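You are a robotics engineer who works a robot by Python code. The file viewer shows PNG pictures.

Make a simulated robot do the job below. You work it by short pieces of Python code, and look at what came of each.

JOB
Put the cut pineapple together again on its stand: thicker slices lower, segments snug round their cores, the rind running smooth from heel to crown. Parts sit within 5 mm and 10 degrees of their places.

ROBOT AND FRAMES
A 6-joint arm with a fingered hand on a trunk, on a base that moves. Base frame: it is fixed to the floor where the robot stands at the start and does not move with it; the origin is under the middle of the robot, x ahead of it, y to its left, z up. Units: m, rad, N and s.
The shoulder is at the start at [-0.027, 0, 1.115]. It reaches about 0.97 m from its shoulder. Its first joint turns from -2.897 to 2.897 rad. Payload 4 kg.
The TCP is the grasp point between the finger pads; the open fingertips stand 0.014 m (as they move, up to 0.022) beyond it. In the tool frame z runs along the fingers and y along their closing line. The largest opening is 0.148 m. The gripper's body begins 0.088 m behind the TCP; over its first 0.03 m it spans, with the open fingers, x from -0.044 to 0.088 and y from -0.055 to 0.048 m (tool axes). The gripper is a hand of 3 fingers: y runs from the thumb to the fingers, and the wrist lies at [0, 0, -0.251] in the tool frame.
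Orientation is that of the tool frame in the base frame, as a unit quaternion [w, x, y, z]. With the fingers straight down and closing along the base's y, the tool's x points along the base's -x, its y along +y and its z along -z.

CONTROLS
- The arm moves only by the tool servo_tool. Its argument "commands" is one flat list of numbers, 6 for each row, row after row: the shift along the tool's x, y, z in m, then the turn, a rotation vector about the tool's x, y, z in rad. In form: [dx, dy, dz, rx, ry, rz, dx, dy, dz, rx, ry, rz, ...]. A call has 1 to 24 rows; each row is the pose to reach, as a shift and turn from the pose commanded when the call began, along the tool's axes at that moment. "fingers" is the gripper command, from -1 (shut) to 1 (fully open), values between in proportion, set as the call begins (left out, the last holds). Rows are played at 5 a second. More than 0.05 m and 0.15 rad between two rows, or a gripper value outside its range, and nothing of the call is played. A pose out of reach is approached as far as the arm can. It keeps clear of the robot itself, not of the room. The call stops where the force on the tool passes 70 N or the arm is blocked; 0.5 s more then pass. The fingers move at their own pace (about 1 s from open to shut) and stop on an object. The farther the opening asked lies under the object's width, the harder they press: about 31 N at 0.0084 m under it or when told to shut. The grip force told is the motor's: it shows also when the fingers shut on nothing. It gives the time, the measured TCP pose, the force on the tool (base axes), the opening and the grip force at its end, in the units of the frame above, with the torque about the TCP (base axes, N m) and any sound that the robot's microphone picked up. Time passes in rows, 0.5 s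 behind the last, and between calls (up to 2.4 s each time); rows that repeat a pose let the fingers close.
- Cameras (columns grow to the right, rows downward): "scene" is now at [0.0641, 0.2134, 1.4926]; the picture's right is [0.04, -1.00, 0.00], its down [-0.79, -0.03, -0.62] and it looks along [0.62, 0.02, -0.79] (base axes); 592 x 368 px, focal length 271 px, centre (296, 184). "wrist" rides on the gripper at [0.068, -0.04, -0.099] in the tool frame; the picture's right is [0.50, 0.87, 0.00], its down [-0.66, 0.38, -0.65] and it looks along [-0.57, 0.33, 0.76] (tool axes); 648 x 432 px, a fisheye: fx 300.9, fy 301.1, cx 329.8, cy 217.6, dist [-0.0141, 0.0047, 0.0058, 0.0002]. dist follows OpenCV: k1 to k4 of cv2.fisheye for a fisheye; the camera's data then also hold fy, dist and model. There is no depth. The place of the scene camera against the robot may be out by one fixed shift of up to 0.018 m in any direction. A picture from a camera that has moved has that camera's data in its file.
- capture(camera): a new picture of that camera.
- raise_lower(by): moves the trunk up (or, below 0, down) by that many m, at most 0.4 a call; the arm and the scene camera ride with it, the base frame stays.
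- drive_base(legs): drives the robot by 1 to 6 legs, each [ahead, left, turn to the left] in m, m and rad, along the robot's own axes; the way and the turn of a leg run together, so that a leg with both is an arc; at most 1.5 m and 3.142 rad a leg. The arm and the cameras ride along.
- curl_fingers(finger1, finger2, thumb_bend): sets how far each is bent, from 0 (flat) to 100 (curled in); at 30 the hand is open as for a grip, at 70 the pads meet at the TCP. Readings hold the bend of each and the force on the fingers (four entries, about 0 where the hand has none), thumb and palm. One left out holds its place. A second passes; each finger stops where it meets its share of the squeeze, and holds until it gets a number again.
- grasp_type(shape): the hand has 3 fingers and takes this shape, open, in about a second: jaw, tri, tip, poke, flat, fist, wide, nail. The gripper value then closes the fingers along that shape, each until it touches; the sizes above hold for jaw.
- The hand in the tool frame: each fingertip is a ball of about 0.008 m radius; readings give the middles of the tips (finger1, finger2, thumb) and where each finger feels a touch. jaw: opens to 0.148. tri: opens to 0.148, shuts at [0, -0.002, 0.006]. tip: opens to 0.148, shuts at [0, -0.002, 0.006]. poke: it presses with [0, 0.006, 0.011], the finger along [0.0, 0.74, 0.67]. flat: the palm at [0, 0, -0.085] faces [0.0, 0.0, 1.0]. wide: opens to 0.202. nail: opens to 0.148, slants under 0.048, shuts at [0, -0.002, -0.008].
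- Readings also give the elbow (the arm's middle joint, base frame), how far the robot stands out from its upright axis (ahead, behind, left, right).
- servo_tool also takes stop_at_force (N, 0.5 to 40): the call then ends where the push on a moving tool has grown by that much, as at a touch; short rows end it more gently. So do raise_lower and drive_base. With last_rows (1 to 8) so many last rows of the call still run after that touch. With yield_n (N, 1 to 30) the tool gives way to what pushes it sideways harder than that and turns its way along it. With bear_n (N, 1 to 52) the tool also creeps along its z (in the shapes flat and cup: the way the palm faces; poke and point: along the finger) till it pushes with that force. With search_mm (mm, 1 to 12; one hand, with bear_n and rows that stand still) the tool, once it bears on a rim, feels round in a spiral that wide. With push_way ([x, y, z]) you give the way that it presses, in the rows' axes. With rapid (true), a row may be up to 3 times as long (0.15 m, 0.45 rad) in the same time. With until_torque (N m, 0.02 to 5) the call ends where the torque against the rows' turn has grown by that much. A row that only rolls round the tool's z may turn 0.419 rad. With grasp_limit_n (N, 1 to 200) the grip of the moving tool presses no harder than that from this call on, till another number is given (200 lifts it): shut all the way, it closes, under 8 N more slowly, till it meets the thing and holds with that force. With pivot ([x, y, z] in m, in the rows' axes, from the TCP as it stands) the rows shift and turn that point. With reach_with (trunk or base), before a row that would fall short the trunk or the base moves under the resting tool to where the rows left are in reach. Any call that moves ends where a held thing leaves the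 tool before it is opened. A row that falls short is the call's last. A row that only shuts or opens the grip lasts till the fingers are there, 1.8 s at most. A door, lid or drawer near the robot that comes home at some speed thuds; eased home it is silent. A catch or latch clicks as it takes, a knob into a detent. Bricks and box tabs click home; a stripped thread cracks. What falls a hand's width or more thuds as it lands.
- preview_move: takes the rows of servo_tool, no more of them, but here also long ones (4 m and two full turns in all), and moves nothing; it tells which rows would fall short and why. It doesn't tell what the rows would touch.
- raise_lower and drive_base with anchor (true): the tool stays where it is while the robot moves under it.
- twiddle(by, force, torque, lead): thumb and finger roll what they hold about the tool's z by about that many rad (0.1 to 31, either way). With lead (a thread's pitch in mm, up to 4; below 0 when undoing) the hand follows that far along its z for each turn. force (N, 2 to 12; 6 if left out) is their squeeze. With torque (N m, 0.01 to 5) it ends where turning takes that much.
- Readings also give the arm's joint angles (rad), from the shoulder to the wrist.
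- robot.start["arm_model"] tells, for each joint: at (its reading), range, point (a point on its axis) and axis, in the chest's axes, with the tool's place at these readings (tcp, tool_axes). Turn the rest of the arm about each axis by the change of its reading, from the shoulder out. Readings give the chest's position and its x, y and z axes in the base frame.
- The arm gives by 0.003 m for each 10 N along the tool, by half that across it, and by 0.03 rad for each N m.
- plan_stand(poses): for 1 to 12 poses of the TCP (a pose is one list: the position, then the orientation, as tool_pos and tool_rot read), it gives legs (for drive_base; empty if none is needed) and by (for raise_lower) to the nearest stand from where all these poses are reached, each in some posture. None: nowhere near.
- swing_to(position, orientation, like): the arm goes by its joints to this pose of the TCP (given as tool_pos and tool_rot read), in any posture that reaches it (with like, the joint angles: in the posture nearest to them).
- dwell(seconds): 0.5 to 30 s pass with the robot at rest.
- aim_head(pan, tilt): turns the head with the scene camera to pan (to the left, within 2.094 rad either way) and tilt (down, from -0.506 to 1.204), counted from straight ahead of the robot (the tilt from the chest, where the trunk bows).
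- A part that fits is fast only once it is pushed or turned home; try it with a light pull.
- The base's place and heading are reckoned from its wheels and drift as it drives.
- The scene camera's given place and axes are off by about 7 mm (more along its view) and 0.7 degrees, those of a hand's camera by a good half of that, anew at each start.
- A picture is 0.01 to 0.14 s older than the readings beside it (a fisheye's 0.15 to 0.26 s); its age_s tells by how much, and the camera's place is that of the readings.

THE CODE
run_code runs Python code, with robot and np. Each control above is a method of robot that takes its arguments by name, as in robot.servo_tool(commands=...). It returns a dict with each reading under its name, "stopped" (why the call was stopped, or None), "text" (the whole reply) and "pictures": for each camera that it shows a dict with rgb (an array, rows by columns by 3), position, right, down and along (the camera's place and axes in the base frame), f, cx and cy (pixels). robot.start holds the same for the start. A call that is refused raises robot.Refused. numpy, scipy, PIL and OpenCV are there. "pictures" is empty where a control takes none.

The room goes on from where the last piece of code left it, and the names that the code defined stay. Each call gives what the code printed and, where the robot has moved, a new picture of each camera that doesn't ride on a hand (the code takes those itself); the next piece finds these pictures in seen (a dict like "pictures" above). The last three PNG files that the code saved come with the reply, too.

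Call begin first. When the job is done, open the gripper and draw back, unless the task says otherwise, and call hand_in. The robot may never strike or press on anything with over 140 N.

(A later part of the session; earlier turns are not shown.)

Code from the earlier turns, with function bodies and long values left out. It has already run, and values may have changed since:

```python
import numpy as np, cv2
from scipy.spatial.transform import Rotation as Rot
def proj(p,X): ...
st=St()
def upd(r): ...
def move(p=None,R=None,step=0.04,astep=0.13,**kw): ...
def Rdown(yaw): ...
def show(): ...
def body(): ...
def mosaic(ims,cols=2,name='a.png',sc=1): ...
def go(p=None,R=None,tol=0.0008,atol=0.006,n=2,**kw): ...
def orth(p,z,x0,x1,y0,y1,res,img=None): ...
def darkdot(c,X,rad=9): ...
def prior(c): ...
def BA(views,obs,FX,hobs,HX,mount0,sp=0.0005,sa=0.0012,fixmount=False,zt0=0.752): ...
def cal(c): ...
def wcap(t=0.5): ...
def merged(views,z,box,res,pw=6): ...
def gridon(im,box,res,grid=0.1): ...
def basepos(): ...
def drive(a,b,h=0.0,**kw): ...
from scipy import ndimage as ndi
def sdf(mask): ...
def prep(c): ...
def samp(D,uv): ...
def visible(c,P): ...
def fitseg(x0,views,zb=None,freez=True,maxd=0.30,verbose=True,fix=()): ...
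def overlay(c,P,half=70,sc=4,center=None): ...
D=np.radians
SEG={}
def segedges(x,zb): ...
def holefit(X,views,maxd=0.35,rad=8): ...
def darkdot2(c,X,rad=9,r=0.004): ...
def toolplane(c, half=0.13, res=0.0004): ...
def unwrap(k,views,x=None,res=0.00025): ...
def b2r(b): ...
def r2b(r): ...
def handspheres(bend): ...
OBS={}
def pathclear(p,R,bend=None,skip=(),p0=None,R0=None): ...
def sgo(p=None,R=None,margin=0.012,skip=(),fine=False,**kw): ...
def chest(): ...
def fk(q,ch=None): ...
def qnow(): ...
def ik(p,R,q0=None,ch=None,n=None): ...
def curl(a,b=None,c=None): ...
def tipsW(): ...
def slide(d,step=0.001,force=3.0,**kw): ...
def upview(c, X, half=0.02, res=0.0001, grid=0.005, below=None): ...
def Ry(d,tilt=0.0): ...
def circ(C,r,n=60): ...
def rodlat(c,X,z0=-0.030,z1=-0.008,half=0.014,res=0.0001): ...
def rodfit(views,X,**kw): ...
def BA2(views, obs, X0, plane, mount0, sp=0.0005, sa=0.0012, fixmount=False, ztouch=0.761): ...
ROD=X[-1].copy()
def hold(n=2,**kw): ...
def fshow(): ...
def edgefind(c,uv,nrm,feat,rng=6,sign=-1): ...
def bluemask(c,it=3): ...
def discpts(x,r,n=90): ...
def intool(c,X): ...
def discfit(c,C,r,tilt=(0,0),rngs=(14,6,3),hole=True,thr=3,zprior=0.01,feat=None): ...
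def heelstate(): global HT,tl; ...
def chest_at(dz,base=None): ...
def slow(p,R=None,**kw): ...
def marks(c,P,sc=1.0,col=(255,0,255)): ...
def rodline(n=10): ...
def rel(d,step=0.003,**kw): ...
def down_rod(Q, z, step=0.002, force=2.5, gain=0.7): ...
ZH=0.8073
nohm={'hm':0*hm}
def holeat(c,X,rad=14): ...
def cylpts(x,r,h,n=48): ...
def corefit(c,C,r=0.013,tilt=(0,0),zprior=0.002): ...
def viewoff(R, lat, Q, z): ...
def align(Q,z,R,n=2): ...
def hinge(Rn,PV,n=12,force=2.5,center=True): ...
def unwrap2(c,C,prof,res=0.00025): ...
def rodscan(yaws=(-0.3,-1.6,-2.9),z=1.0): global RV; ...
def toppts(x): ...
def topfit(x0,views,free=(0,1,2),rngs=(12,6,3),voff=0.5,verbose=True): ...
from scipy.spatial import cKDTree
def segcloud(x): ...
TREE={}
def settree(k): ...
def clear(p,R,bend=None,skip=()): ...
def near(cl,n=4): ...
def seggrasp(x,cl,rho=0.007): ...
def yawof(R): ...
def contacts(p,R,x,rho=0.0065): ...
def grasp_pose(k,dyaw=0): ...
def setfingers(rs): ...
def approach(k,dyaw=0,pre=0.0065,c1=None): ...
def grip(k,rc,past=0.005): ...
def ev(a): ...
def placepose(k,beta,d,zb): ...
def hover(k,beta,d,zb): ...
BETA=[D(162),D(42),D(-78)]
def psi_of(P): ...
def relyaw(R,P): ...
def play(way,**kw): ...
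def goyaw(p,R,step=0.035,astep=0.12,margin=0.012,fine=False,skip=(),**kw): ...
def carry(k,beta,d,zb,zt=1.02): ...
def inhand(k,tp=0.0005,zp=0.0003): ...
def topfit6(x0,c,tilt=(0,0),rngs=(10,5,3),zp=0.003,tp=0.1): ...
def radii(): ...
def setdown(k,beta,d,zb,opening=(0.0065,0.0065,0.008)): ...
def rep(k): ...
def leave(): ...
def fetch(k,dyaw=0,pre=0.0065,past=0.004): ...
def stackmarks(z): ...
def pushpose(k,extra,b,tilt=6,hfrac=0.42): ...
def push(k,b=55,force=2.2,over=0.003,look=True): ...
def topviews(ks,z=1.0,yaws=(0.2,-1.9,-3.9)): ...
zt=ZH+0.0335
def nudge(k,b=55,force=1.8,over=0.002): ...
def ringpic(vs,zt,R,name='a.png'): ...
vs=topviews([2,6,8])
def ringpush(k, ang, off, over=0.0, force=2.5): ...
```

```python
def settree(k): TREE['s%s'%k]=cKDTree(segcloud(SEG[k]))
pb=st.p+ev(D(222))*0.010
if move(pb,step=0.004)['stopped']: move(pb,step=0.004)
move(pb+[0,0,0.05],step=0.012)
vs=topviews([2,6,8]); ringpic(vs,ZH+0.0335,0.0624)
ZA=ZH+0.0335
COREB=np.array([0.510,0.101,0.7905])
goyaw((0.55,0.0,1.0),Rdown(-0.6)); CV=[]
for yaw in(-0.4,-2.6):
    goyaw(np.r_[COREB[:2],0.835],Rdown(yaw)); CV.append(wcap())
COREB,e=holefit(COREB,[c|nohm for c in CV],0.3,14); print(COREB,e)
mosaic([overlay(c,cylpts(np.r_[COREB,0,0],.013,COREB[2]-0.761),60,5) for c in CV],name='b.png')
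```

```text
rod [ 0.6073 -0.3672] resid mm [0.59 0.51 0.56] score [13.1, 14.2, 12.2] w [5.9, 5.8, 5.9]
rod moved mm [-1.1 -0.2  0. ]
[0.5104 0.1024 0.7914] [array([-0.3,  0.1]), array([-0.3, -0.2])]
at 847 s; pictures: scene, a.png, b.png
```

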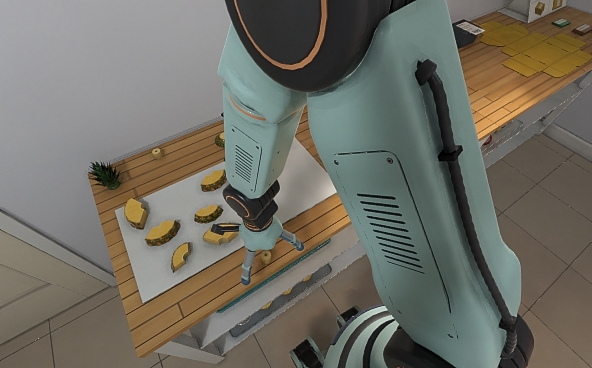

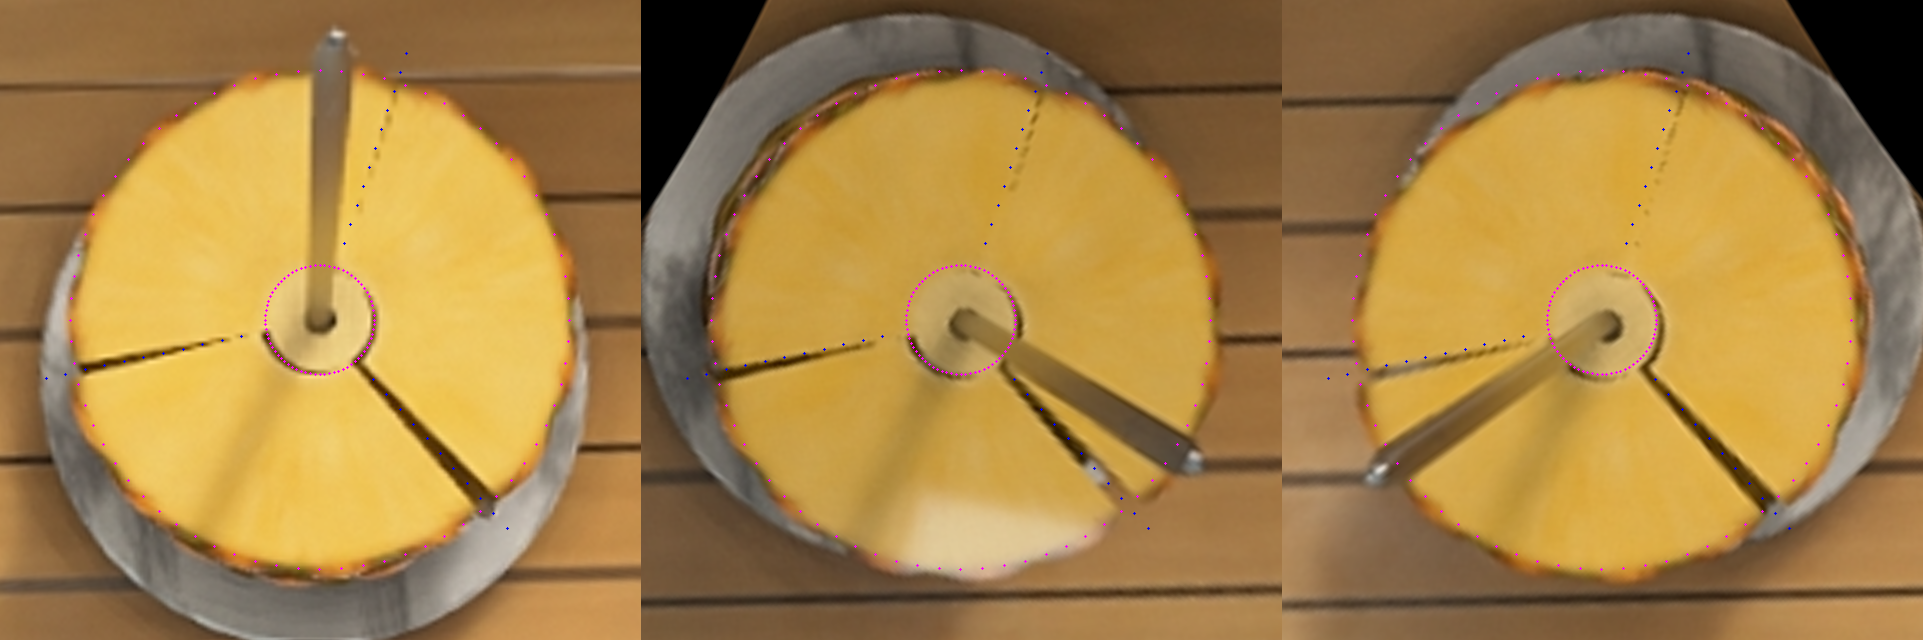

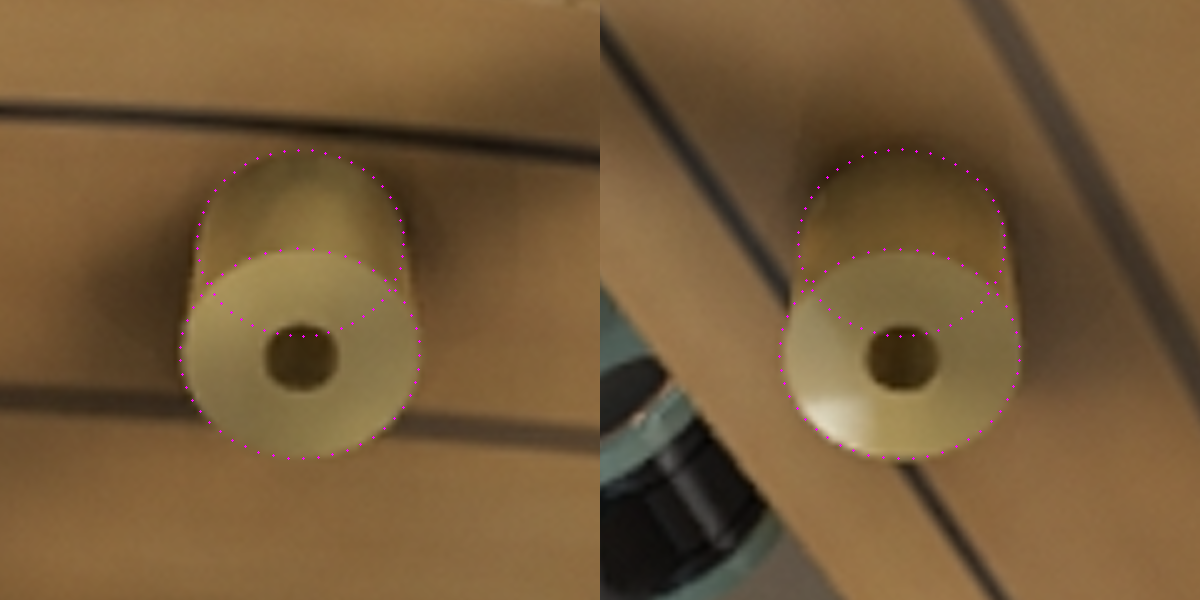

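```python
PG=COREB+[0,0,-0.007+0.006]; RC=Rdown(-1.9)
print(ik(PG,RC))
q,*_=ik(PG+[0,0,0.05],RC,ch=chest_at(-0.1)); print(ik(PG,RC,q0=q,ch=chest_at(-0.1)))
OBS['coreB']=(COREB,.013,COREB[2]); OBS['core']=(ROD,0.0135,ZA)
sgo(np.r_[COREB[:2],0.86],RC)
upd(robot.raise_lower(by=-0.1,anchor=True)); body()
curl(54); sgo(PG+[0,0,0.025],RC,fine=True,margin=0.004); c=wcap(); COREB=holeat(c,COREB); print(COREB)
PG=COREB+[0,0,-0.001]; r=slide(PG-st.p,step=0.0015,force=2.5,grasp_limit_n=12); go(PG,RC); show()
c0=wcap(); print(intool(c0,holeat(c0,COREB)))
curl(60); curl(65); fshow(); OBS.pop('coreB')
move(st.p+[0,0,0.02],step=0.005); c=wcap(); fshow()
C0=holeat(c,c['tp2']+c['tR2']@[0,0,-0.001]); Q=intool(c,C0); print(Q)
mosaic([overlay(c,cylpts(np.r_[C0,0,0],.013,.030),70,6)],cols=1)
```

```text
(array([-0.2649,  0.5503,  2.3299, -0.2946,  0.1287,  0.871 ]), 0.0, array([2.59, 1.51, 0.21, 2.57, 1.78, 1.64]), 0.13)
(array([-0.2724,  0.225 ,  2.3088, -0.1256,  0.4246,  0.7042]), 0.0, array([2.59, 1.63, 0.26, 2.74, 1.51, 2.3 ]), 0.42)
base [0.2    0.0107] -0.007 chest [0.1336 0.0132 1.0222] pitch 0.192 out [0.382, 0.314, 0.355, 0.26] travel [-0.165, 0.152]
[0.5112 0.1026 0.7914]
p [0.5111 0.1034 0.7899] z-axis [ 0.0004  0.0045 -1.    ] y-axis [ 0.9431 -0.3326 -0.0011] F [-0.8405  0.337   0.5   ] w 0.0509 gf 0.1 bend [54.0, 54.0, 54.0] q [-0.272, 0.23, 0.0, 2.318, -0.119, 0.407, 0.7]
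[-0.0003 -0.0005 -0.001 ]
bend [64.0, 64.0, 65.0] ff [5.1, 5.0, 0.1, 0.1, 4.5, 0.0] gf 7.5 F [-0.189  -0.3526  0.4   ] tips [[0.016, 0.0094, 0.0065], [-0.0159, 0.0086, 0.0058], [0.0, -0.0177, 0.006]] {'touch': [[0.0107, 0.0056, 0.0062], [-0.0109, 0.005, 0.0057], [0.0006, -0.0116, 0.0053]]}
bend [64.0, 64.0, 65.0] ff [5.5, 5.2, 0.0, 0.0, 4.7, 0.1] gf 7.8 F [-0.3053  0.2771  0.2   ] tips [[0.017, 0.0095, 0.0053], [-0.0159, 0.0098, 0.0062], [-0.0001, -0.0165, 0.006]] {'touch': [[0.0119, 0.0072, 0.0058], [-0.0101, 0.0067, 0.0054], [0.0009, -0.0105, 0.0056]]}
[ 0.0006  0.0013 -0.001 ]
at 865 s; pictures: scene, a.png
```

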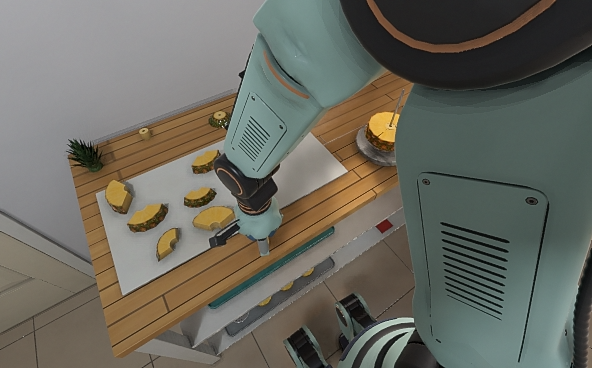

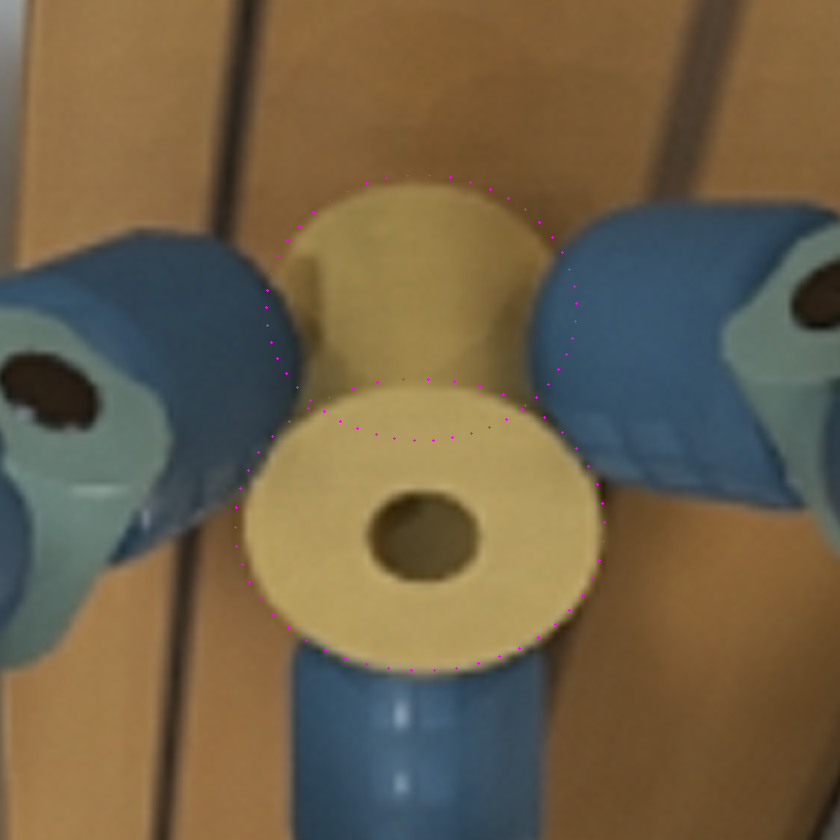

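```python
sgo((0.53,0.05,0.92),step=0.02); upd(robot.raise_lower(by=0.1,anchor=True)); body()
sgo((0.55,-0.1,1.02),step=0.02)
RC=Rdown(-2.2); RV=[]
for lat in(0.04,-0.035):
    goyaw(viewoff(RC,lat,Q,1.02),RC,step=0.02); RV.append(wcap())
xy=rodfit(RV,ROD,z0=-0.09,z1=-0.05); print(ROD)
if np.linalg.norm(xy-ROD[:2])>0.004: raise RuntimeError('rod elsewhere')
ROD[:2]=(ROD[:2]+xy)/2
c=align(Q,ROD[2]+0.030+0.006,RC); print(intool(c,holeat(c,c['tp2']+c['tR2']@Q)))
r=slide([0,0,-0.018],step=0.001,force=2.0); c1=wcap(); fshow()
for z in(0.95,0.92,0.888):
    if not r['stopped']: r=down_rod(Q,z,step=0.0015,force=2.0)
c2=wcap()
mosaic([overlay(k,rodline(),130,2,center=np.array([330.,240])) for k in(c,c1,c2)],cols=3)
```

```text
base [0.2001 0.0107] -0.007 chest [0.1458 0.0132 1.118 ] pitch 0.143 out [0.382, 0.285, 0.355, 0.26] travel [-0.265, 0.052]
rod [ 0.6091 -0.3656] resid mm [-0.  0.] score [7.4, 6.3] w [5.9, 5.9]
[ 0.6073 -0.3672  0.9646]
align err mm [-0.6 -0.9]
align err mm [0.  0.9]
[ 0.0009  0.0017 -0.001 ]
bend [64.0, 64.0, 65.0] ff [5.4, 4.9, 0.0, 0.1, 4.7, 0.0] gf 7.6 F [ 0.129  -0.1826 -0.5   ] tips [[0.017, 0.0095, 0.0053], [-0.0149, 0.0104, 0.0059], [-0.0001, -0.0165, 0.006]] {'touch': [[0.0119, 0.0067, 0.0058], [-0.0101, 0.0067, 0.0054], [0.0013, -0.0115, 0.0055]]}
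at [ 0.6084 -0.3651  0.9535] off mm [0.2 1.3] F [-0.1354 -0.0409 -0.6   ] ff [5.6, 5.0, 0.0, 0.1, 4.5, 0.0]
at [ 0.608  -0.3667  0.9178] off mm [-0.2 -0.3] F [-0.3935  0.3243 -0.1   ] ff [5.5, 4.8, 0.0, 0.1, 4.7, 0.0]
at [ 0.608  -0.3675  0.8886] off mm [-0.2 -1.1] F [-0.5951 -0.4753 -0.3   ] ff [5.4, 4.8, 0.0, 0.0, 4.7, 0.0]
at 900 s; pictures: scene, a.png
```

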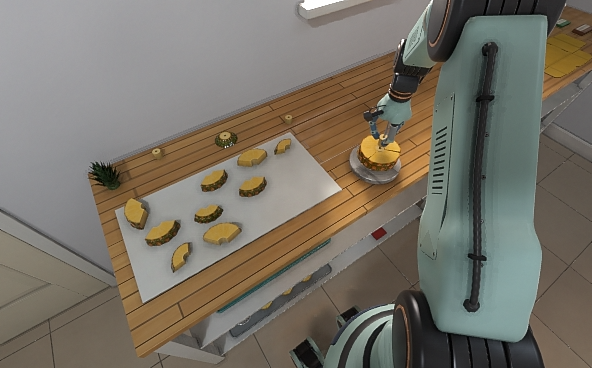

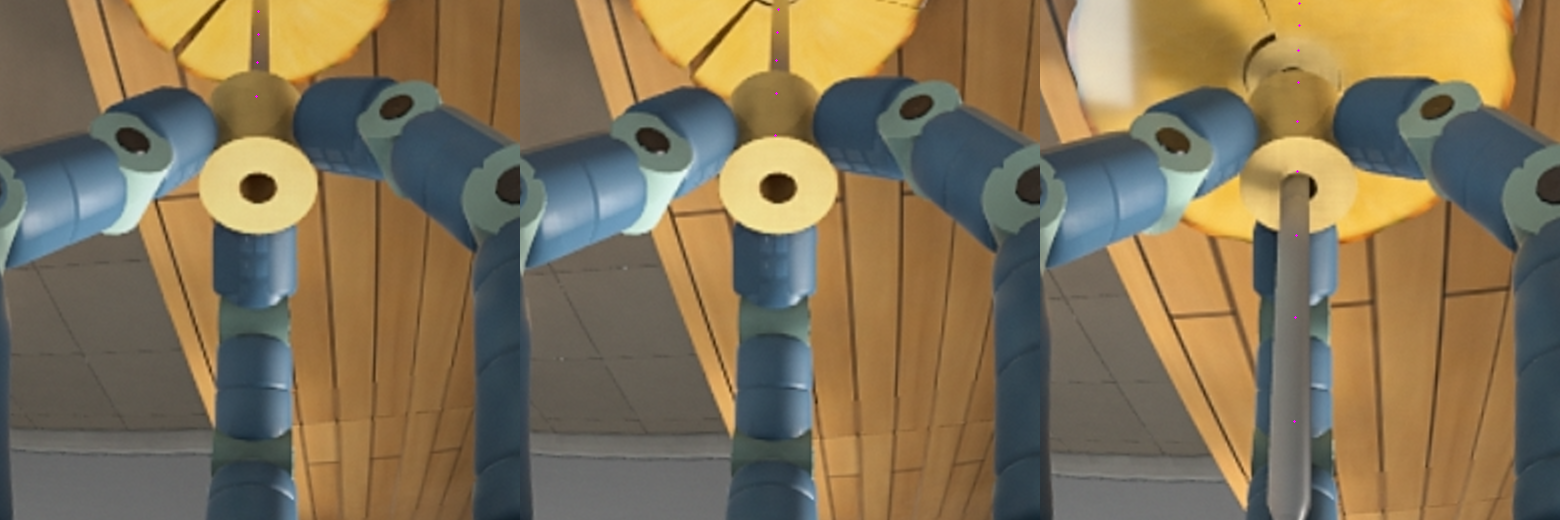

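```python
down_rod(Q,0.8855,step=0.001,force=2.0); curl(60); curl(52)
move(st.p+[0,0,0.03],step=0.01); c=wcap(); ZBt=ZA+0.030
im0=overlay(c,np.r_[circ(np.r_[ROD[:2],ZBt],.013,24),circ(np.r_[ROD[:2],ZA],.013,24)],100,3)
OBS['core']=(ROD,0.0135,ZBt); OBS['stack']=(ROD,0.065,ZA)
for k in(2,6,8): TREE.pop('s%d'%k,None); SEG[k][:2]=ROD[:2]
sgo(np.r_[st.p[:2],1.0],margin=0.005)
p,R,rc=grasp_pose(4,D(-9)); print(np.degrees(relyaw(R,p)))
c1,P1=fetch(4,D(-9))
c0=carry(4,BETA[2],0.015,ZA); c,P=hover(4,BETA[2],0.015,ZA); show()
mosaic([im0,marks(c1,P1,1.2),marks(c,np.r_[P,stackmarks(ZBt)],1.2)],cols=3)
```

```text
at [ 0.6095 -0.3665  0.8855] off mm [ 1.3 -0.1] F [ 0.0599  0.5352 -0.1   ] ff [5.6, 4.8, 0.1, 0.1, 4.7, 0.0]
75.3309983219176
c 0.8042 -0.0177 ph   -8.3 al 117.0 ri 13.7 Rt 57.4 top 0.7958 n [71, 71] med 0.15
moved [-3.  -1.5] 0.4
c 0.8043 -0.0176 ph   -8.3 al 117.0 ri 13.7 Rt 57.4 top 0.7958 n [71, 70] med 0.19
contact radii [0.0395 0.047  0.0315] clear [('s4', 2.9), ('board', 7.1), ('table', 12.1), ('s3', 41.6)] ('s4', np.float64(0.0029))
bend [53.0, 49.0, 59.0] ff [4.9, 4.3, 0.0, 0.0, 6.3, 0.0] gf 8.4 F [-0.2172  0.2299  0.8   ] tips [[0.0323, 0.0198, 0.0061], [-0.0397, 0.024, 0.0057], [-0.0004, -0.0293, 0.0063]] {'touch': [[0.0301, 0.0166, 0.0058], [-0.0387, 0.0178, 0.0059], [-0.0001, -0.0232, 0.0066]]}
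apex top [ 0.8035 -0.0147  0.7953] ph -9.8 tilt deg [0. 0.] n 58 med 0.50
  in tool [ 0.0037  0.0378 -0.0021] change mm [-1.5  1.8  0.5] ff 4.9 4.2 6.3
apex top [ 0.8039 -0.0156  0.8143] ph -10.0 tilt deg [ 0. -0.] n 59 med 0.73
  in tool [ 0.0038  0.0377 -0.0018] change mm [ 0.  -0.1  0.3] ff 4.7 4.3 6.5
weight [-0.22, 0.05, -0.69]
rod lateral check mm -9.0 score 0.6
clear at place [('rod', 9.0), ('stack', 12.6), ('core', 21.1), ('plate', 67.5)]
apex top [ 0.6145 -0.3902  0.9217] ph -78.8 tilt deg [ 0. -0.] n 60 med 0.46
  in tool [ 0.0027  0.0375 -0.0019] change mm [-1.  -0.2 -0.1] ff 4.6 4.2 6.7
apex top [ 0.6115 -0.3828  0.8824] ph -77.8 tilt deg [-0.2 -0.5] n 59 med 0.45
  in tool [ 0.0028  0.0373 -0.0019] change mm [ 0.1 -0.2 -0.1] ff 4.6 4.2 6.8
p [ 0.6181 -0.4204  0.8782] z-axis [ 0.0039  0.0706 -0.9975] y-axis [-0.097   0.9928  0.0699] F [-0.7714 -0.3808 -1.6   ] w 0.0442 gf 7.5 bend [53.0, 50.0, 59.0] q [0.787, 0.855, 0.0, 1.237, 0.182, 1.004, -2.566]
at 943 s; pictures: scene
```

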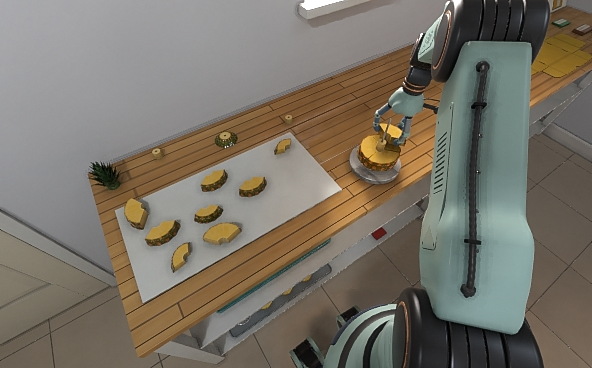

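```python
mosaic([im0,marks(c,np.r_[P,stackmarks(ZBt)],1.4)],cols=2)
```

```text
at 943 s; pictures: a.png
```

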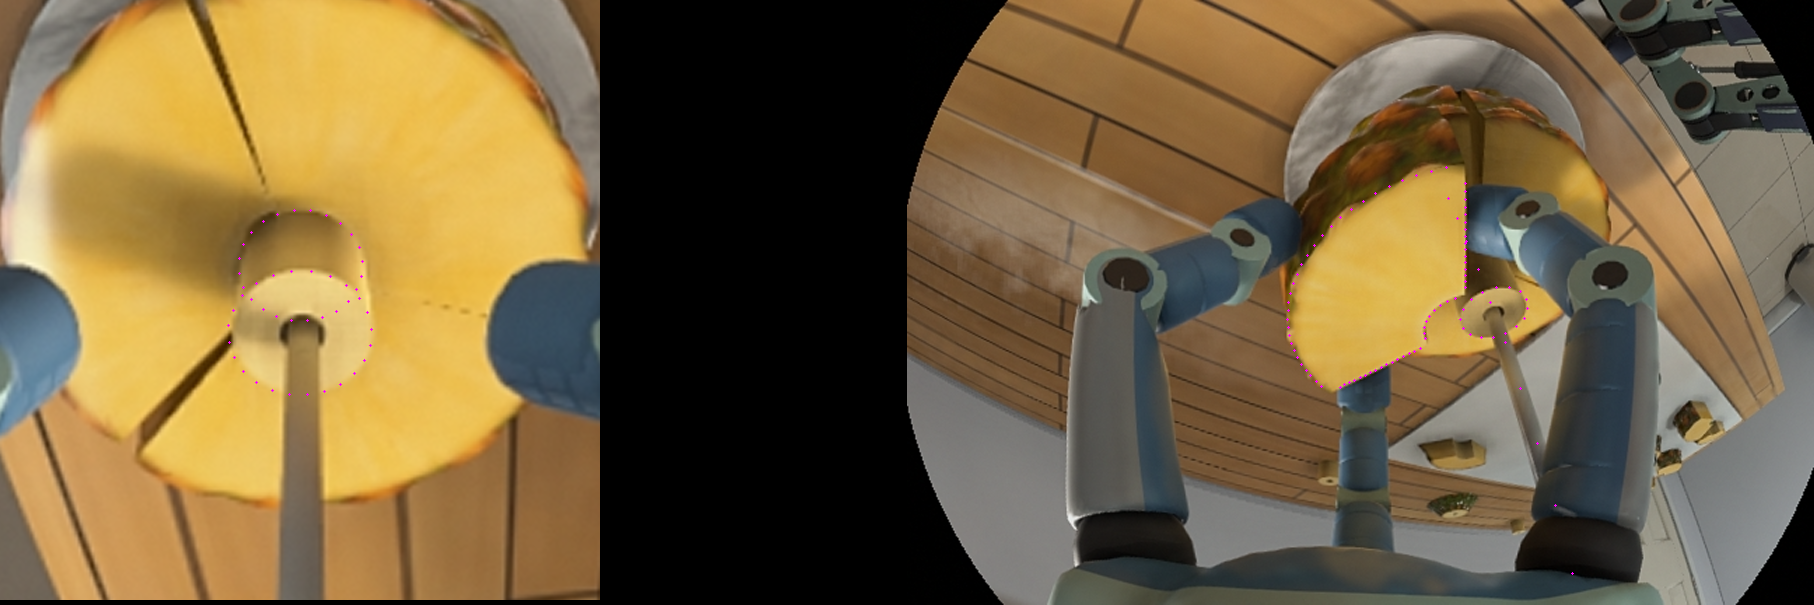

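```python
ca=setdown(4,BETA[2],0.015,ZA)
p,R,rc=grasp_pose(11); print(np.degrees(relyaw(R,p)))
c1,P1=fetch(11)
c0=carry(11,BETA[1],0.015,ZA); c,P=hover(11,BETA[1],0.015,ZA); show()
mosaic([marks(c1,P1,1.3),marks(c,np.r_[P,stackmarks(ZBt),toppts(SEG[4])[0]],1.3)],cols=2)
```

```text
STOPPED: stopped in row 12: the force on the tool changed by as much as was asked; the commanded pose now lies on the row's line, as far along as the tool got
down: above plan mm -1.4 F [0.11, -0.16, 0.36]
bend [50.0, 46.0, 54.0] ff [0.0, 0.0, 0.0, 0.0, 0.0, 0.0] gf 0.0 F [ 0.5006  0.299  -0.5   ] tips [[0.0382, 0.0234, 0.0059], [-0.0444, 0.026, 0.007], [-0.0001, -0.0381, 0.0054]] {}
c 0.6107 -0.3798 ph  -77.4 al 117.0 ri 13.7 Rt 57.4 top 0.8706 n [68] med 0.28
seg 4 out 13.6 side -0.5 mm, angle -77.4
55.098345900057566
c 0.5994 0.1830 ph  -14.9 al 117.0 ri 13.7 Rt 57.4 top 0.7958 n [71, 71] med 0.18
moved [-3.3 -4.8] 0.4
c 0.6004 0.1831 ph  -14.9 al 117.0 ri 13.7 Rt 57.4 top 0.7958 n [71, 71] med 0.19
contact radii [0.0425 0.0425 0.031 ] clear [('s11', 4.1), ('board', 7.2), ('table', 12.2), ('s9', 18.5)] ('s11', np.float64(0.0041))
bend [51.0, 51.0, 60.0] ff [5.1, 5.1, 0.1, 0.0, 7.8, 0.0] gf 9.2 F [-0.0818  0.2708  0.7   ] tips [[0.0365, 0.022, 0.0073], [-0.037, 0.0214, 0.0073], [0.0004, -0.0275, 0.0061]] {'touch': [[0.033, 0.0175, 0.0061], [-0.0335, 0.0171, 0.0057], [0.0001, -0.0229, 0.0079]]}
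apex top [0.6    0.1836 0.7958] ph -15.4 tilt deg [-0.1  0. ] n 50 med 0.52
  in tool [-0.0006  0.0381 -0.0019] change mm [-0.3  0.6  0.2] ff 5.0 5.3 7.8
apex top [0.5984 0.1839 0.8145] ph -15.0 tilt deg [-0.  0.] n 56 med 0.68
  in tool [-0.0002  0.0383 -0.0017] change mm [0.3 0.2 0.3] ff 5.1 5.1 7.4
weight [-0.13, -0.37, -1.28]
rod lateral check mm -10.0 score 0.4
clear at place [('rod', 8.8), ('s4', 9.1), ('stack', 12.9), ('core', 26.1)]
apex top [ 0.6263 -0.3497  0.9206] ph 42.1 tilt deg [0.1 0.2] n 56 med 0.61
  in tool [-0.0005  0.0383 -0.0015] change mm [-0.2  0.   0.2] ff 5.2 4.9 7.5
apex top [ 0.6186 -0.3559  0.8819] ph 41.9 tilt deg [-0.2  0.5] n 57 med 0.53
  in tool [-0.0006  0.0384 -0.0014] change mm [-0.2  0.   0.1] ff 5.2 4.8 7.5
p [ 0.6482 -0.3316  0.8766] z-axis [-0.061  -0.0512 -0.9968] y-axis [-0.7477 -0.6592  0.0796] F [-0.5888 -0.2517 -1.    ] w 0.0464 gf 8.9 bend [51.0, 52.0, 60.0] q [0.59, 0.74, 0.0, 1.447, 0.003, 0.857, 1.815]
at 998 s; pictures: scene, a.png
```

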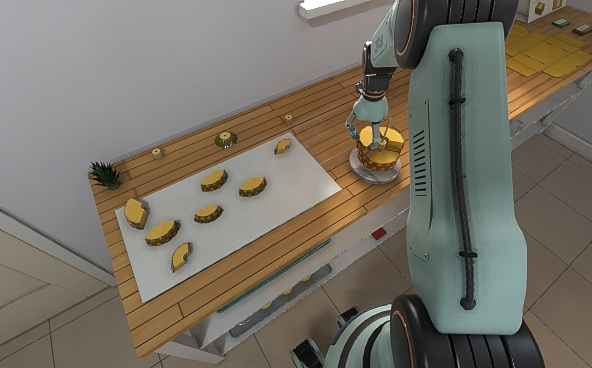

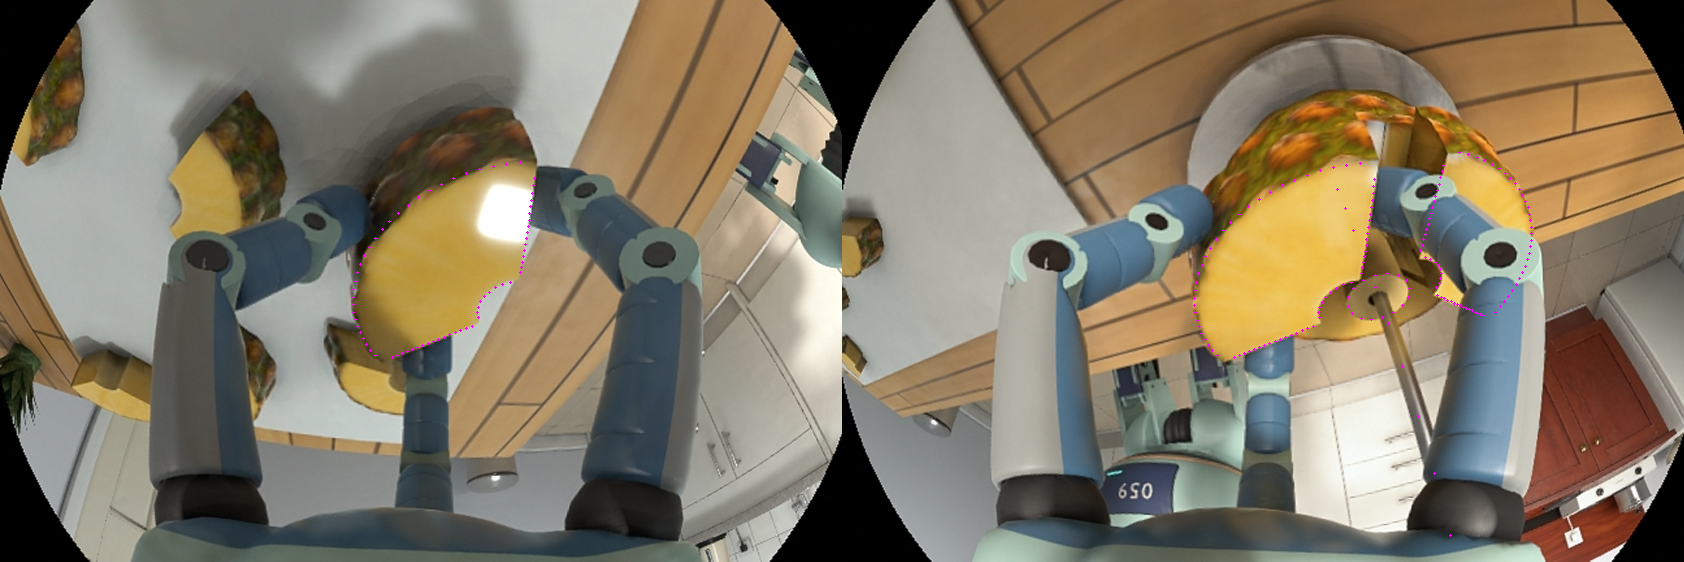

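```python
ca=setdown(11,BETA[1],0.015,ZA)
ONSTACK=[2,6,8,4,11]
def walk(a,b):
    leave(); bp=basepos(); goyaw(np.array([bp[0]+0.36,bp[1]-0.15,1.08]),Rdown(np.clip(relyaw(st.R,st.p),-3.0,-0.3)-0.37)); return drive(a,b)
def relocate(**kw):
    old=ROD.copy(); vs=topviews([],**kw); ROD[:2]=rodfit(vs,ROD,z0=-0.025,z1=-0.006); d=ROD[:2]-old[:2]
    for k in ONSTACK:
        SEG[k][:2]+=d
        if 's%d'%k in TREE: settree(k)
    return vs
walk(0.20,0.125)
vs=relocate()
for k in(4,11): SEG[k]=topfit(SEG[k],vs,rngs=(6,3)); settree(k); rep(k)
ringpic(vs,ZBt,0.0574)
p,R,rc=grasp_pose(1); print(ik(p,R,q0=ik(p+[-0.1,-0.1,0.1],R,q0=[-0.3,0.7,1.3,0,1,1.5])[0]))
```

```text
STOPPED: stopped in row 10: the force on the tool changed by as much as was asked; the commanded pose now lies on the row's line, as far along as the tool got
down: above plan mm -0.6 F [-0.41, -0.12, 0.52]
bend [47.0, 47.0, 55.0] ff [0.1, 0.0, 0.1, 0.0, 0.1, 0.1] gf 0.1 F [ 0.3243  0.3935 -0.3   ] tips [[0.0442, 0.0247, 0.0055], [-0.0437, 0.0249, 0.0059], [-0.0003, -0.0359, 0.0064]] {}
c 0.6198 -0.3555 ph   41.4 al 117.0 ri 13.7 Rt 57.4 top 0.8706 n [71] med 0.25
seg 11 out 15.9 side 0.5 mm, angle 41.4
base [0.2011 0.1278] -0.004 chest [0.1455 0.1288 1.1189] pitch 0.143 out [0.461, 0.285, 0.354, 0.26] travel [-0.265, 0.052]
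rod [ 0.6068 -0.3712] resid mm [-2.84 -2.27 -2.84] score [4.9, 4.1, 4.3] w [5.6, 6.5, 6.3]
rod moved mm [-1.4 -4.8  0. ]
rod [ 0.6065 -0.3711] resid mm [-3.23 -2.58 -3.23] score [6.2, 4.9, 4.5] w [5.7, 6.5, 5.6]
c 0.6088 -0.3787 ph  -77.3 al 117.0 ri 13.7 Rt 57.4 top 0.8706 n [64, 71, 67] med 0.16
seg 4 out 7.9 side 0.5 mm, angle -77.3
c 0.6192 -0.3548 ph   40.6 al 117.0 ri 13.7 Rt 57.4 top 0.8706 n [70, 54, 71] med 0.31
seg 11 out 20.2 side 4.0 mm, angle 40.6
(array([-0.3793,  1.2241,  0.6667, -0.1296,  1.146 ,  1.9869]), 0.0001, array([2.48, 0.84, 0.63, 2.72, 0.86, 1.01]), 0.86)
at 1028 s; pictures: scene, a.png
```

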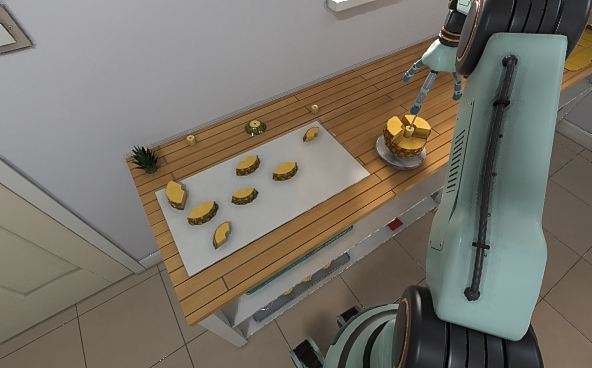

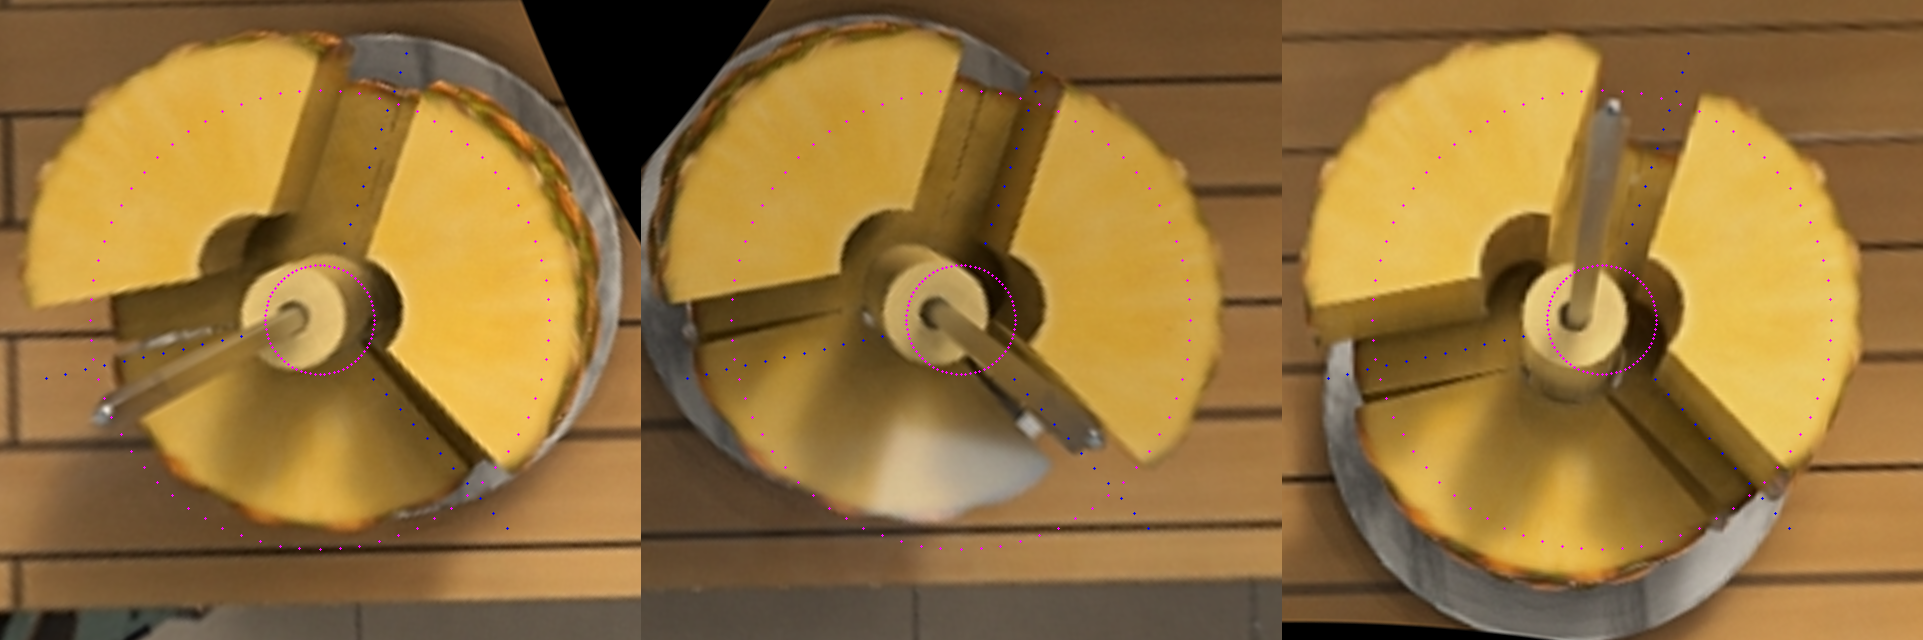

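```python
def rodprof(c,X,z0,z1,half=0.02,res=0.0001):
    d=np.asarray(X)-c['position']; n=np.array([d[0],d[1],0]); n/=np.linalg.norm(n); rgt=np.array([n[1],-n[0],0])
    g=np.arange(-half,half,res); gz=np.arange(z0,z1,0.0005)
    P=np.asarray(X)+g[None,:,None]*rgt+gz[:,None,None]*np.array([0,0,1.])
    uv=proj(c,P).astype(np.float32); im=cv2.remap(c['rgb'].astype(np.float32),uv[...,0],uv[...,1],cv2.INTER_CUBIC)
    gr=np.linalg.norm(ndi.gaussian_filter1d(im,3,axis=1,order=1),axis=-1); gr=np.sqrt(gr).mean(0)
    sc=np.zeros(len(g)); sc[29:-29]=gr[:-58]*gr[58:]
    return g,sc,n,rgt
def rodfit(views,X,z0=-0.05,z1=-0.006,rng=0.012):
    X=np.array(X,float); X[2]=ROD[2]
    for it in range(2):
        pr=[rodprof(c,X,z0,z1) for c in views]; gg=np.arange(-rng,rng,0.0001); DX=np.stack(np.meshgrid(gg,gg,indexing='ij'),-1); S=0; lats=[]
        for c,(g,sc,n,rgt) in zip(views,pr):
            Dd=(X-c['position'])@n; lat=(DX@rgt[:2])*Dd/(Dd+DX@n[:2]); lats.append(lat)
            S=S+np.interp(lat,g,np.log(ndi.gaussian_filter1d(sc,4)+0.3))
        i=np.unravel_index(S.argmax(),S.shape); X[:2]+=DX[i]; rng=0.003
    out=[]
    for c in views:
        g,sc,n,rgt=rodprof(c,X,z0,z1); m=abs(g)<0.002; out.append((round(g[m][sc[m].argmax()]*1000,1),round(float(sc[m].max()),1),round(float(sc[abs(g)>0.003].max()),1)))
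    print('rod',X[:2],'(offset mm, score, rival)',[tuple(map(float,o)) for o in out]); return X[:2]
def topviews(ks,z=1.0,yaws=(0.2,-1.9,-3.9),z0=-0.05):
    leave(); setfingers([0.082]*3); vs=[]
    if abs(relyaw(st.R,st.p)-yaws[0])>abs(relyaw(st.R,st.p)-yaws[-1]): yaws=yaws[::-1]
    for yaw in yaws:
        goyaw(np.r_[ROD[:2],z],Rdown(yaw+psi_of(ROD))); vs.append(wcap())
    old=ROD.copy(); ROD[:2]=rodfit(vs,ROD,z0=z0); print('rod moved mm',((ROD-old)*1000).round(1))
    return vs
def relocate(**kw):
    old=ROD.copy(); vs=topviews([],**kw); d=ROD[:2]-old[:2]
    for k in ONSTACK:
        SEG[k][:2]+=d
        if 's%d'%k in TREE: settree(k)
    return vs
ROD[:2]=rodfit(vs,ROD)
for k in(2,6,8): SEG[k][:2]=ROD[:2]
rep(4); rep(11); ringpic(vs,ZBt,0.0574)
```

```text
rod [ 0.6075 -0.3656] (offset mm, score, rival) [(-0.2, 4.2, 4.1), (-0.3, 3.8, 2.6), (-0.4, 2.3, 3.0)]
seg 4 out 13.1 side -1.7 mm, angle -77.3
seg 11 out 15.9 side 0.5 mm, angle 40.6
at 1028 s; pictures: a.png
```

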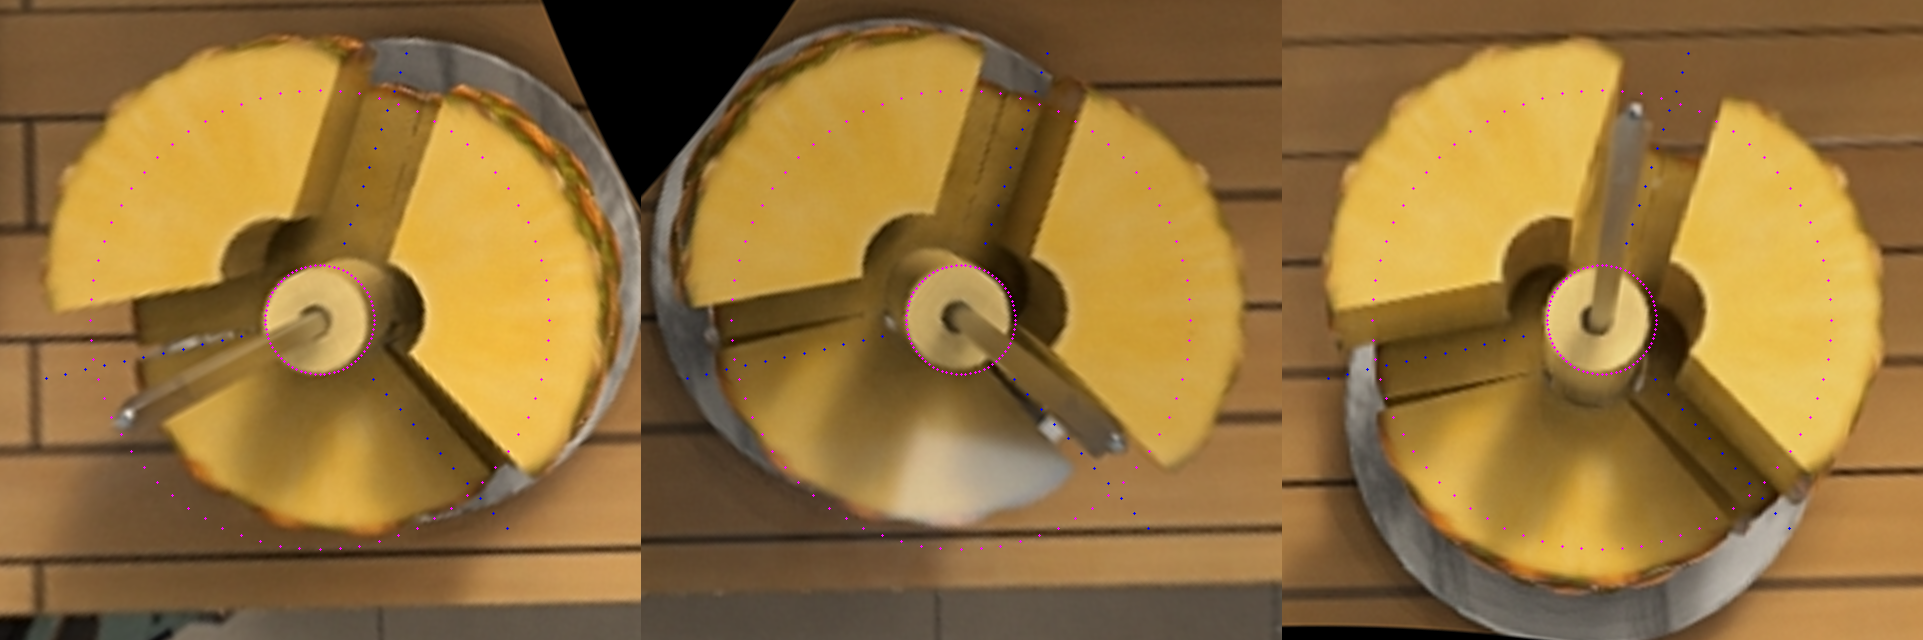

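```python
SEG[1][:2]+=[-0.003,-0.004]; settree(1)
c1,P1=fetch(1)
sgo(st.p+[-0.05,-0.03,0.1],step=0.02)
c0=carry(1,BETA[0],0.016,ZA); c,P=hover(1,BETA[0],0.016,ZA); show()
mosaic([marks(c1,P1,1.3),marks(c,np.r_[P,stackmarks(ZBt),toppts(SEG[4])[0],toppts(SEG[11])[0]],1.3)],cols=2)
```

```text
c 0.8263 0.3269 ph   90.8 al 117.0 ri 13.7 Rt 57.4 top 0.7958 n [71, 71] med 0.16
moved [1.  0.2] 0.2
c 0.8265 0.3269 ph   90.8 al 117.0 ri 13.7 Rt 57.4 top 0.7958 n [71, 71] med 0.18
contact radii [0.0425 0.0425 0.031 ] clear [('s1', 4.1), ('board', 7.2), ('table', 12.2), ('crown', 19.5)] ('s1', np.float64(0.0041))
bend [52.0, 52.0, 59.0] ff [5.4, 5.4, 0.0, 0.0, 7.6, 0.1] gf 9.1 F [0.3716 0.4816 0.4   ] tips [[0.0362, 0.0216, 0.0063], [-0.036, 0.0218, 0.0068], [-0.0009, -0.0283, 0.0067]] {'touch': [[0.033, 0.0166, 0.006], [-0.0328, 0.0169, 0.0059], [0.0005, -0.0231, 0.0065]]}
apex top [0.8234 0.3253 0.7947] ph 90.4 tilt deg [-0.1 -0. ] n 55 med 0.52
  in tool [-0.0019  0.0388 -0.0029] change mm [-3.1  1.2  0.8] ff 5.6 5.5 7.6
apex top [0.8243 0.3242 0.815 ] ph 90.9 tilt deg [-0.  -0.1] n 47 med 0.48
  in tool [-0.0016  0.0389 -0.0026] change mm [0.2 0.1 0.3] ff 5.6 5.5 7.7
weight [-0.17, 0.01, -1.27]
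rod lateral check mm -10.1 score 0.8
clear at place [('rod', 10.7), ('stack', 11.7), ('s4', 12.0), ('s11', 14.0)]
apex top [ 0.5823 -0.3561  0.9218] ph 161.8 tilt deg [-0.1 -0. ] n 56 med 0.46
  in tool [-0.0015  0.0393 -0.0025] change mm [0.1 0.4 0.1] ff 5.1 5.0 7.6
apex top [ 0.5922 -0.3595  0.8831] ph 161.5 tilt deg [ 0.5 -0.2] n 65 med 0.49
  in tool [-0.0019  0.0392 -0.0024] change mm [-0.4 -0.1  0.1] ff 5.1 4.9 7.7
p [ 0.5558 -0.3462  0.8773] z-axis [ 0.0728 -0.0201 -0.9971] y-axis [ 0.9494 -0.3049  0.0755] F [ 0.2581 -0.3652 -0.4   ] w 0.0465 gf 9.0 bend [52.0, 52.0, 59.0] q [0.916, 0.775, 0.0, 1.435, 0.225, 0.796, -0.756]
at 1069 s; pictures: scene, a.png
```

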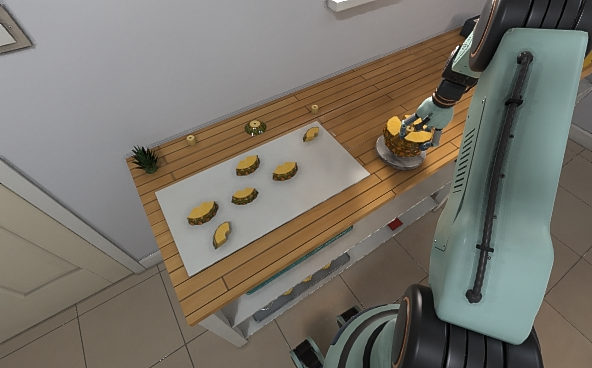

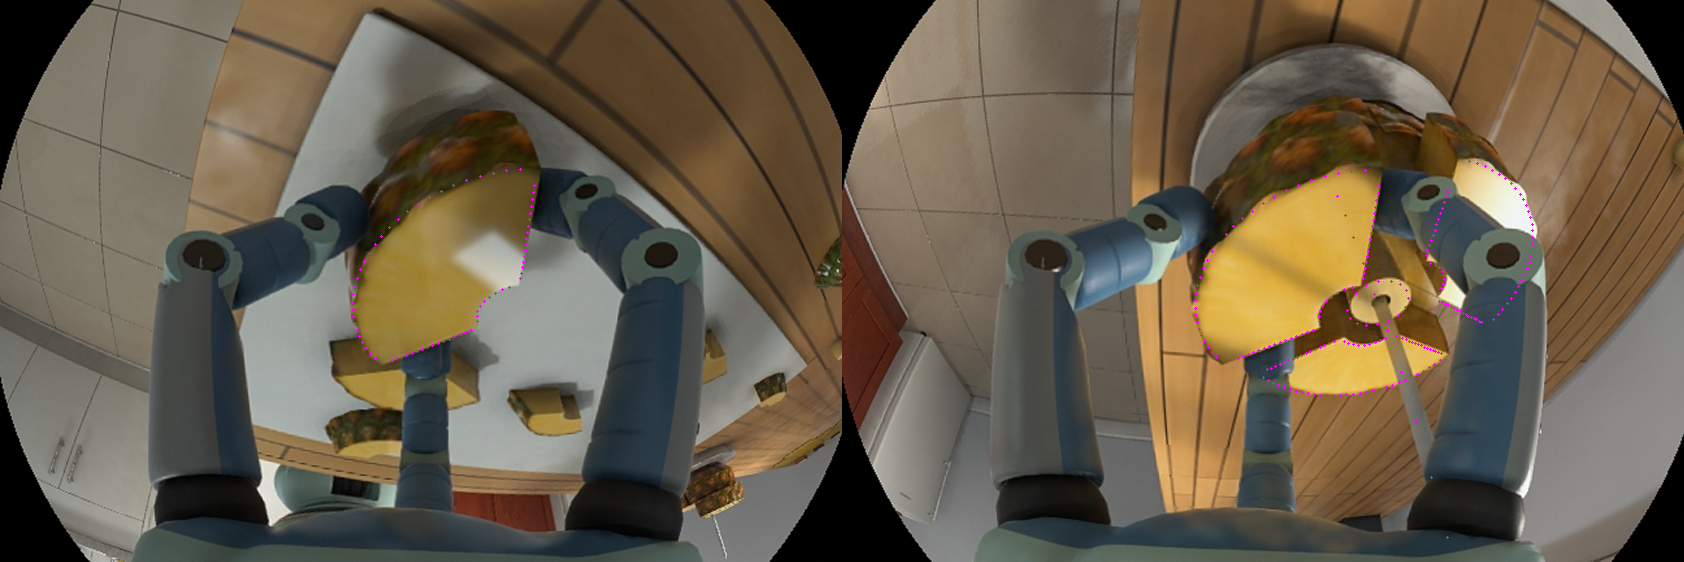

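```python
ca=setdown(1,BETA[0],0.016,ZA); ONSTACK.append(1)
cb=push(1,over=0.0003); cc=push(11,over=0.0003)
walk(0.20,0.0); vs=relocate()
SEG[4]=topfit(SEG[4],vs,rngs=(6,3)); settree(4); rep(4)
ringpic(vs,ZBt,0.0574)
```

```text
STOPPED: stopped in row 14: the force on the tool changed by as much as was asked; the commanded pose now lies on the row's line, as far along as the tool got
down: above plan mm -2.1 F [0.07, 0.31, -0.1]
bend [50.0, 50.0, 55.0] ff [0.1, 0.0, 0.1, 0.1, 0.0, 0.1] gf 0.0 F [1.0894 0.5507 0.5   ] tips [[0.0388, 0.0223, 0.0069], [-0.0399, 0.0225, 0.0061], [0.0003, -0.0355, 0.0058]] {}
c 0.5910 -0.3598 ph  161.5 al 117.0 ri 13.7 Rt 57.4 top 0.8706 n [71] med 0.19
seg 1 out 17.5 side -0.3 mm, angle 161.5
seg 1 out 18.0 side -0.0 mm, angle 161.8
pushed 25.3 of 25.0 mm F -1.0 [0.0, 0.2]
seg 1 out -0.9 side -0.6 mm, angle 163.2
seg 11 out 16.0 side 0.3 mm, angle 41.0
pushed 23.6 of 23.0 mm F -1.3 [0.9, 0.4]
STOPPED: stopped in row 3: the held thing left the tool; the commanded pose is now the measured one
seg 11 out -1.6 side -0.3 mm, angle 41.2
base [ 0.201  -0.0004] 0.001 chest [ 0.1446 -0.0033  1.1183] pitch 0.143 out [0.462, 0.285, 0.353, 0.26] travel [-0.265, 0.052]
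rod [ 0.608  -0.3665] (offset mm, score, rival) [(-0.0, 8.9, 5.5), (0.1, 10.5, 6.5), (0.1, 11.2, 5.8)]
rod moved mm [ 0.5 -0.9  0. ]
c 0.6096 -0.3793 ph  -77.3 al 117.0 ri 13.7 Rt 57.4 top 0.8706 n [71, 65, 71] med 0.15
seg 4 out 12.8 side -1.3 mm, angle -77.3
at 1136 s; pictures: scene, a.png
```

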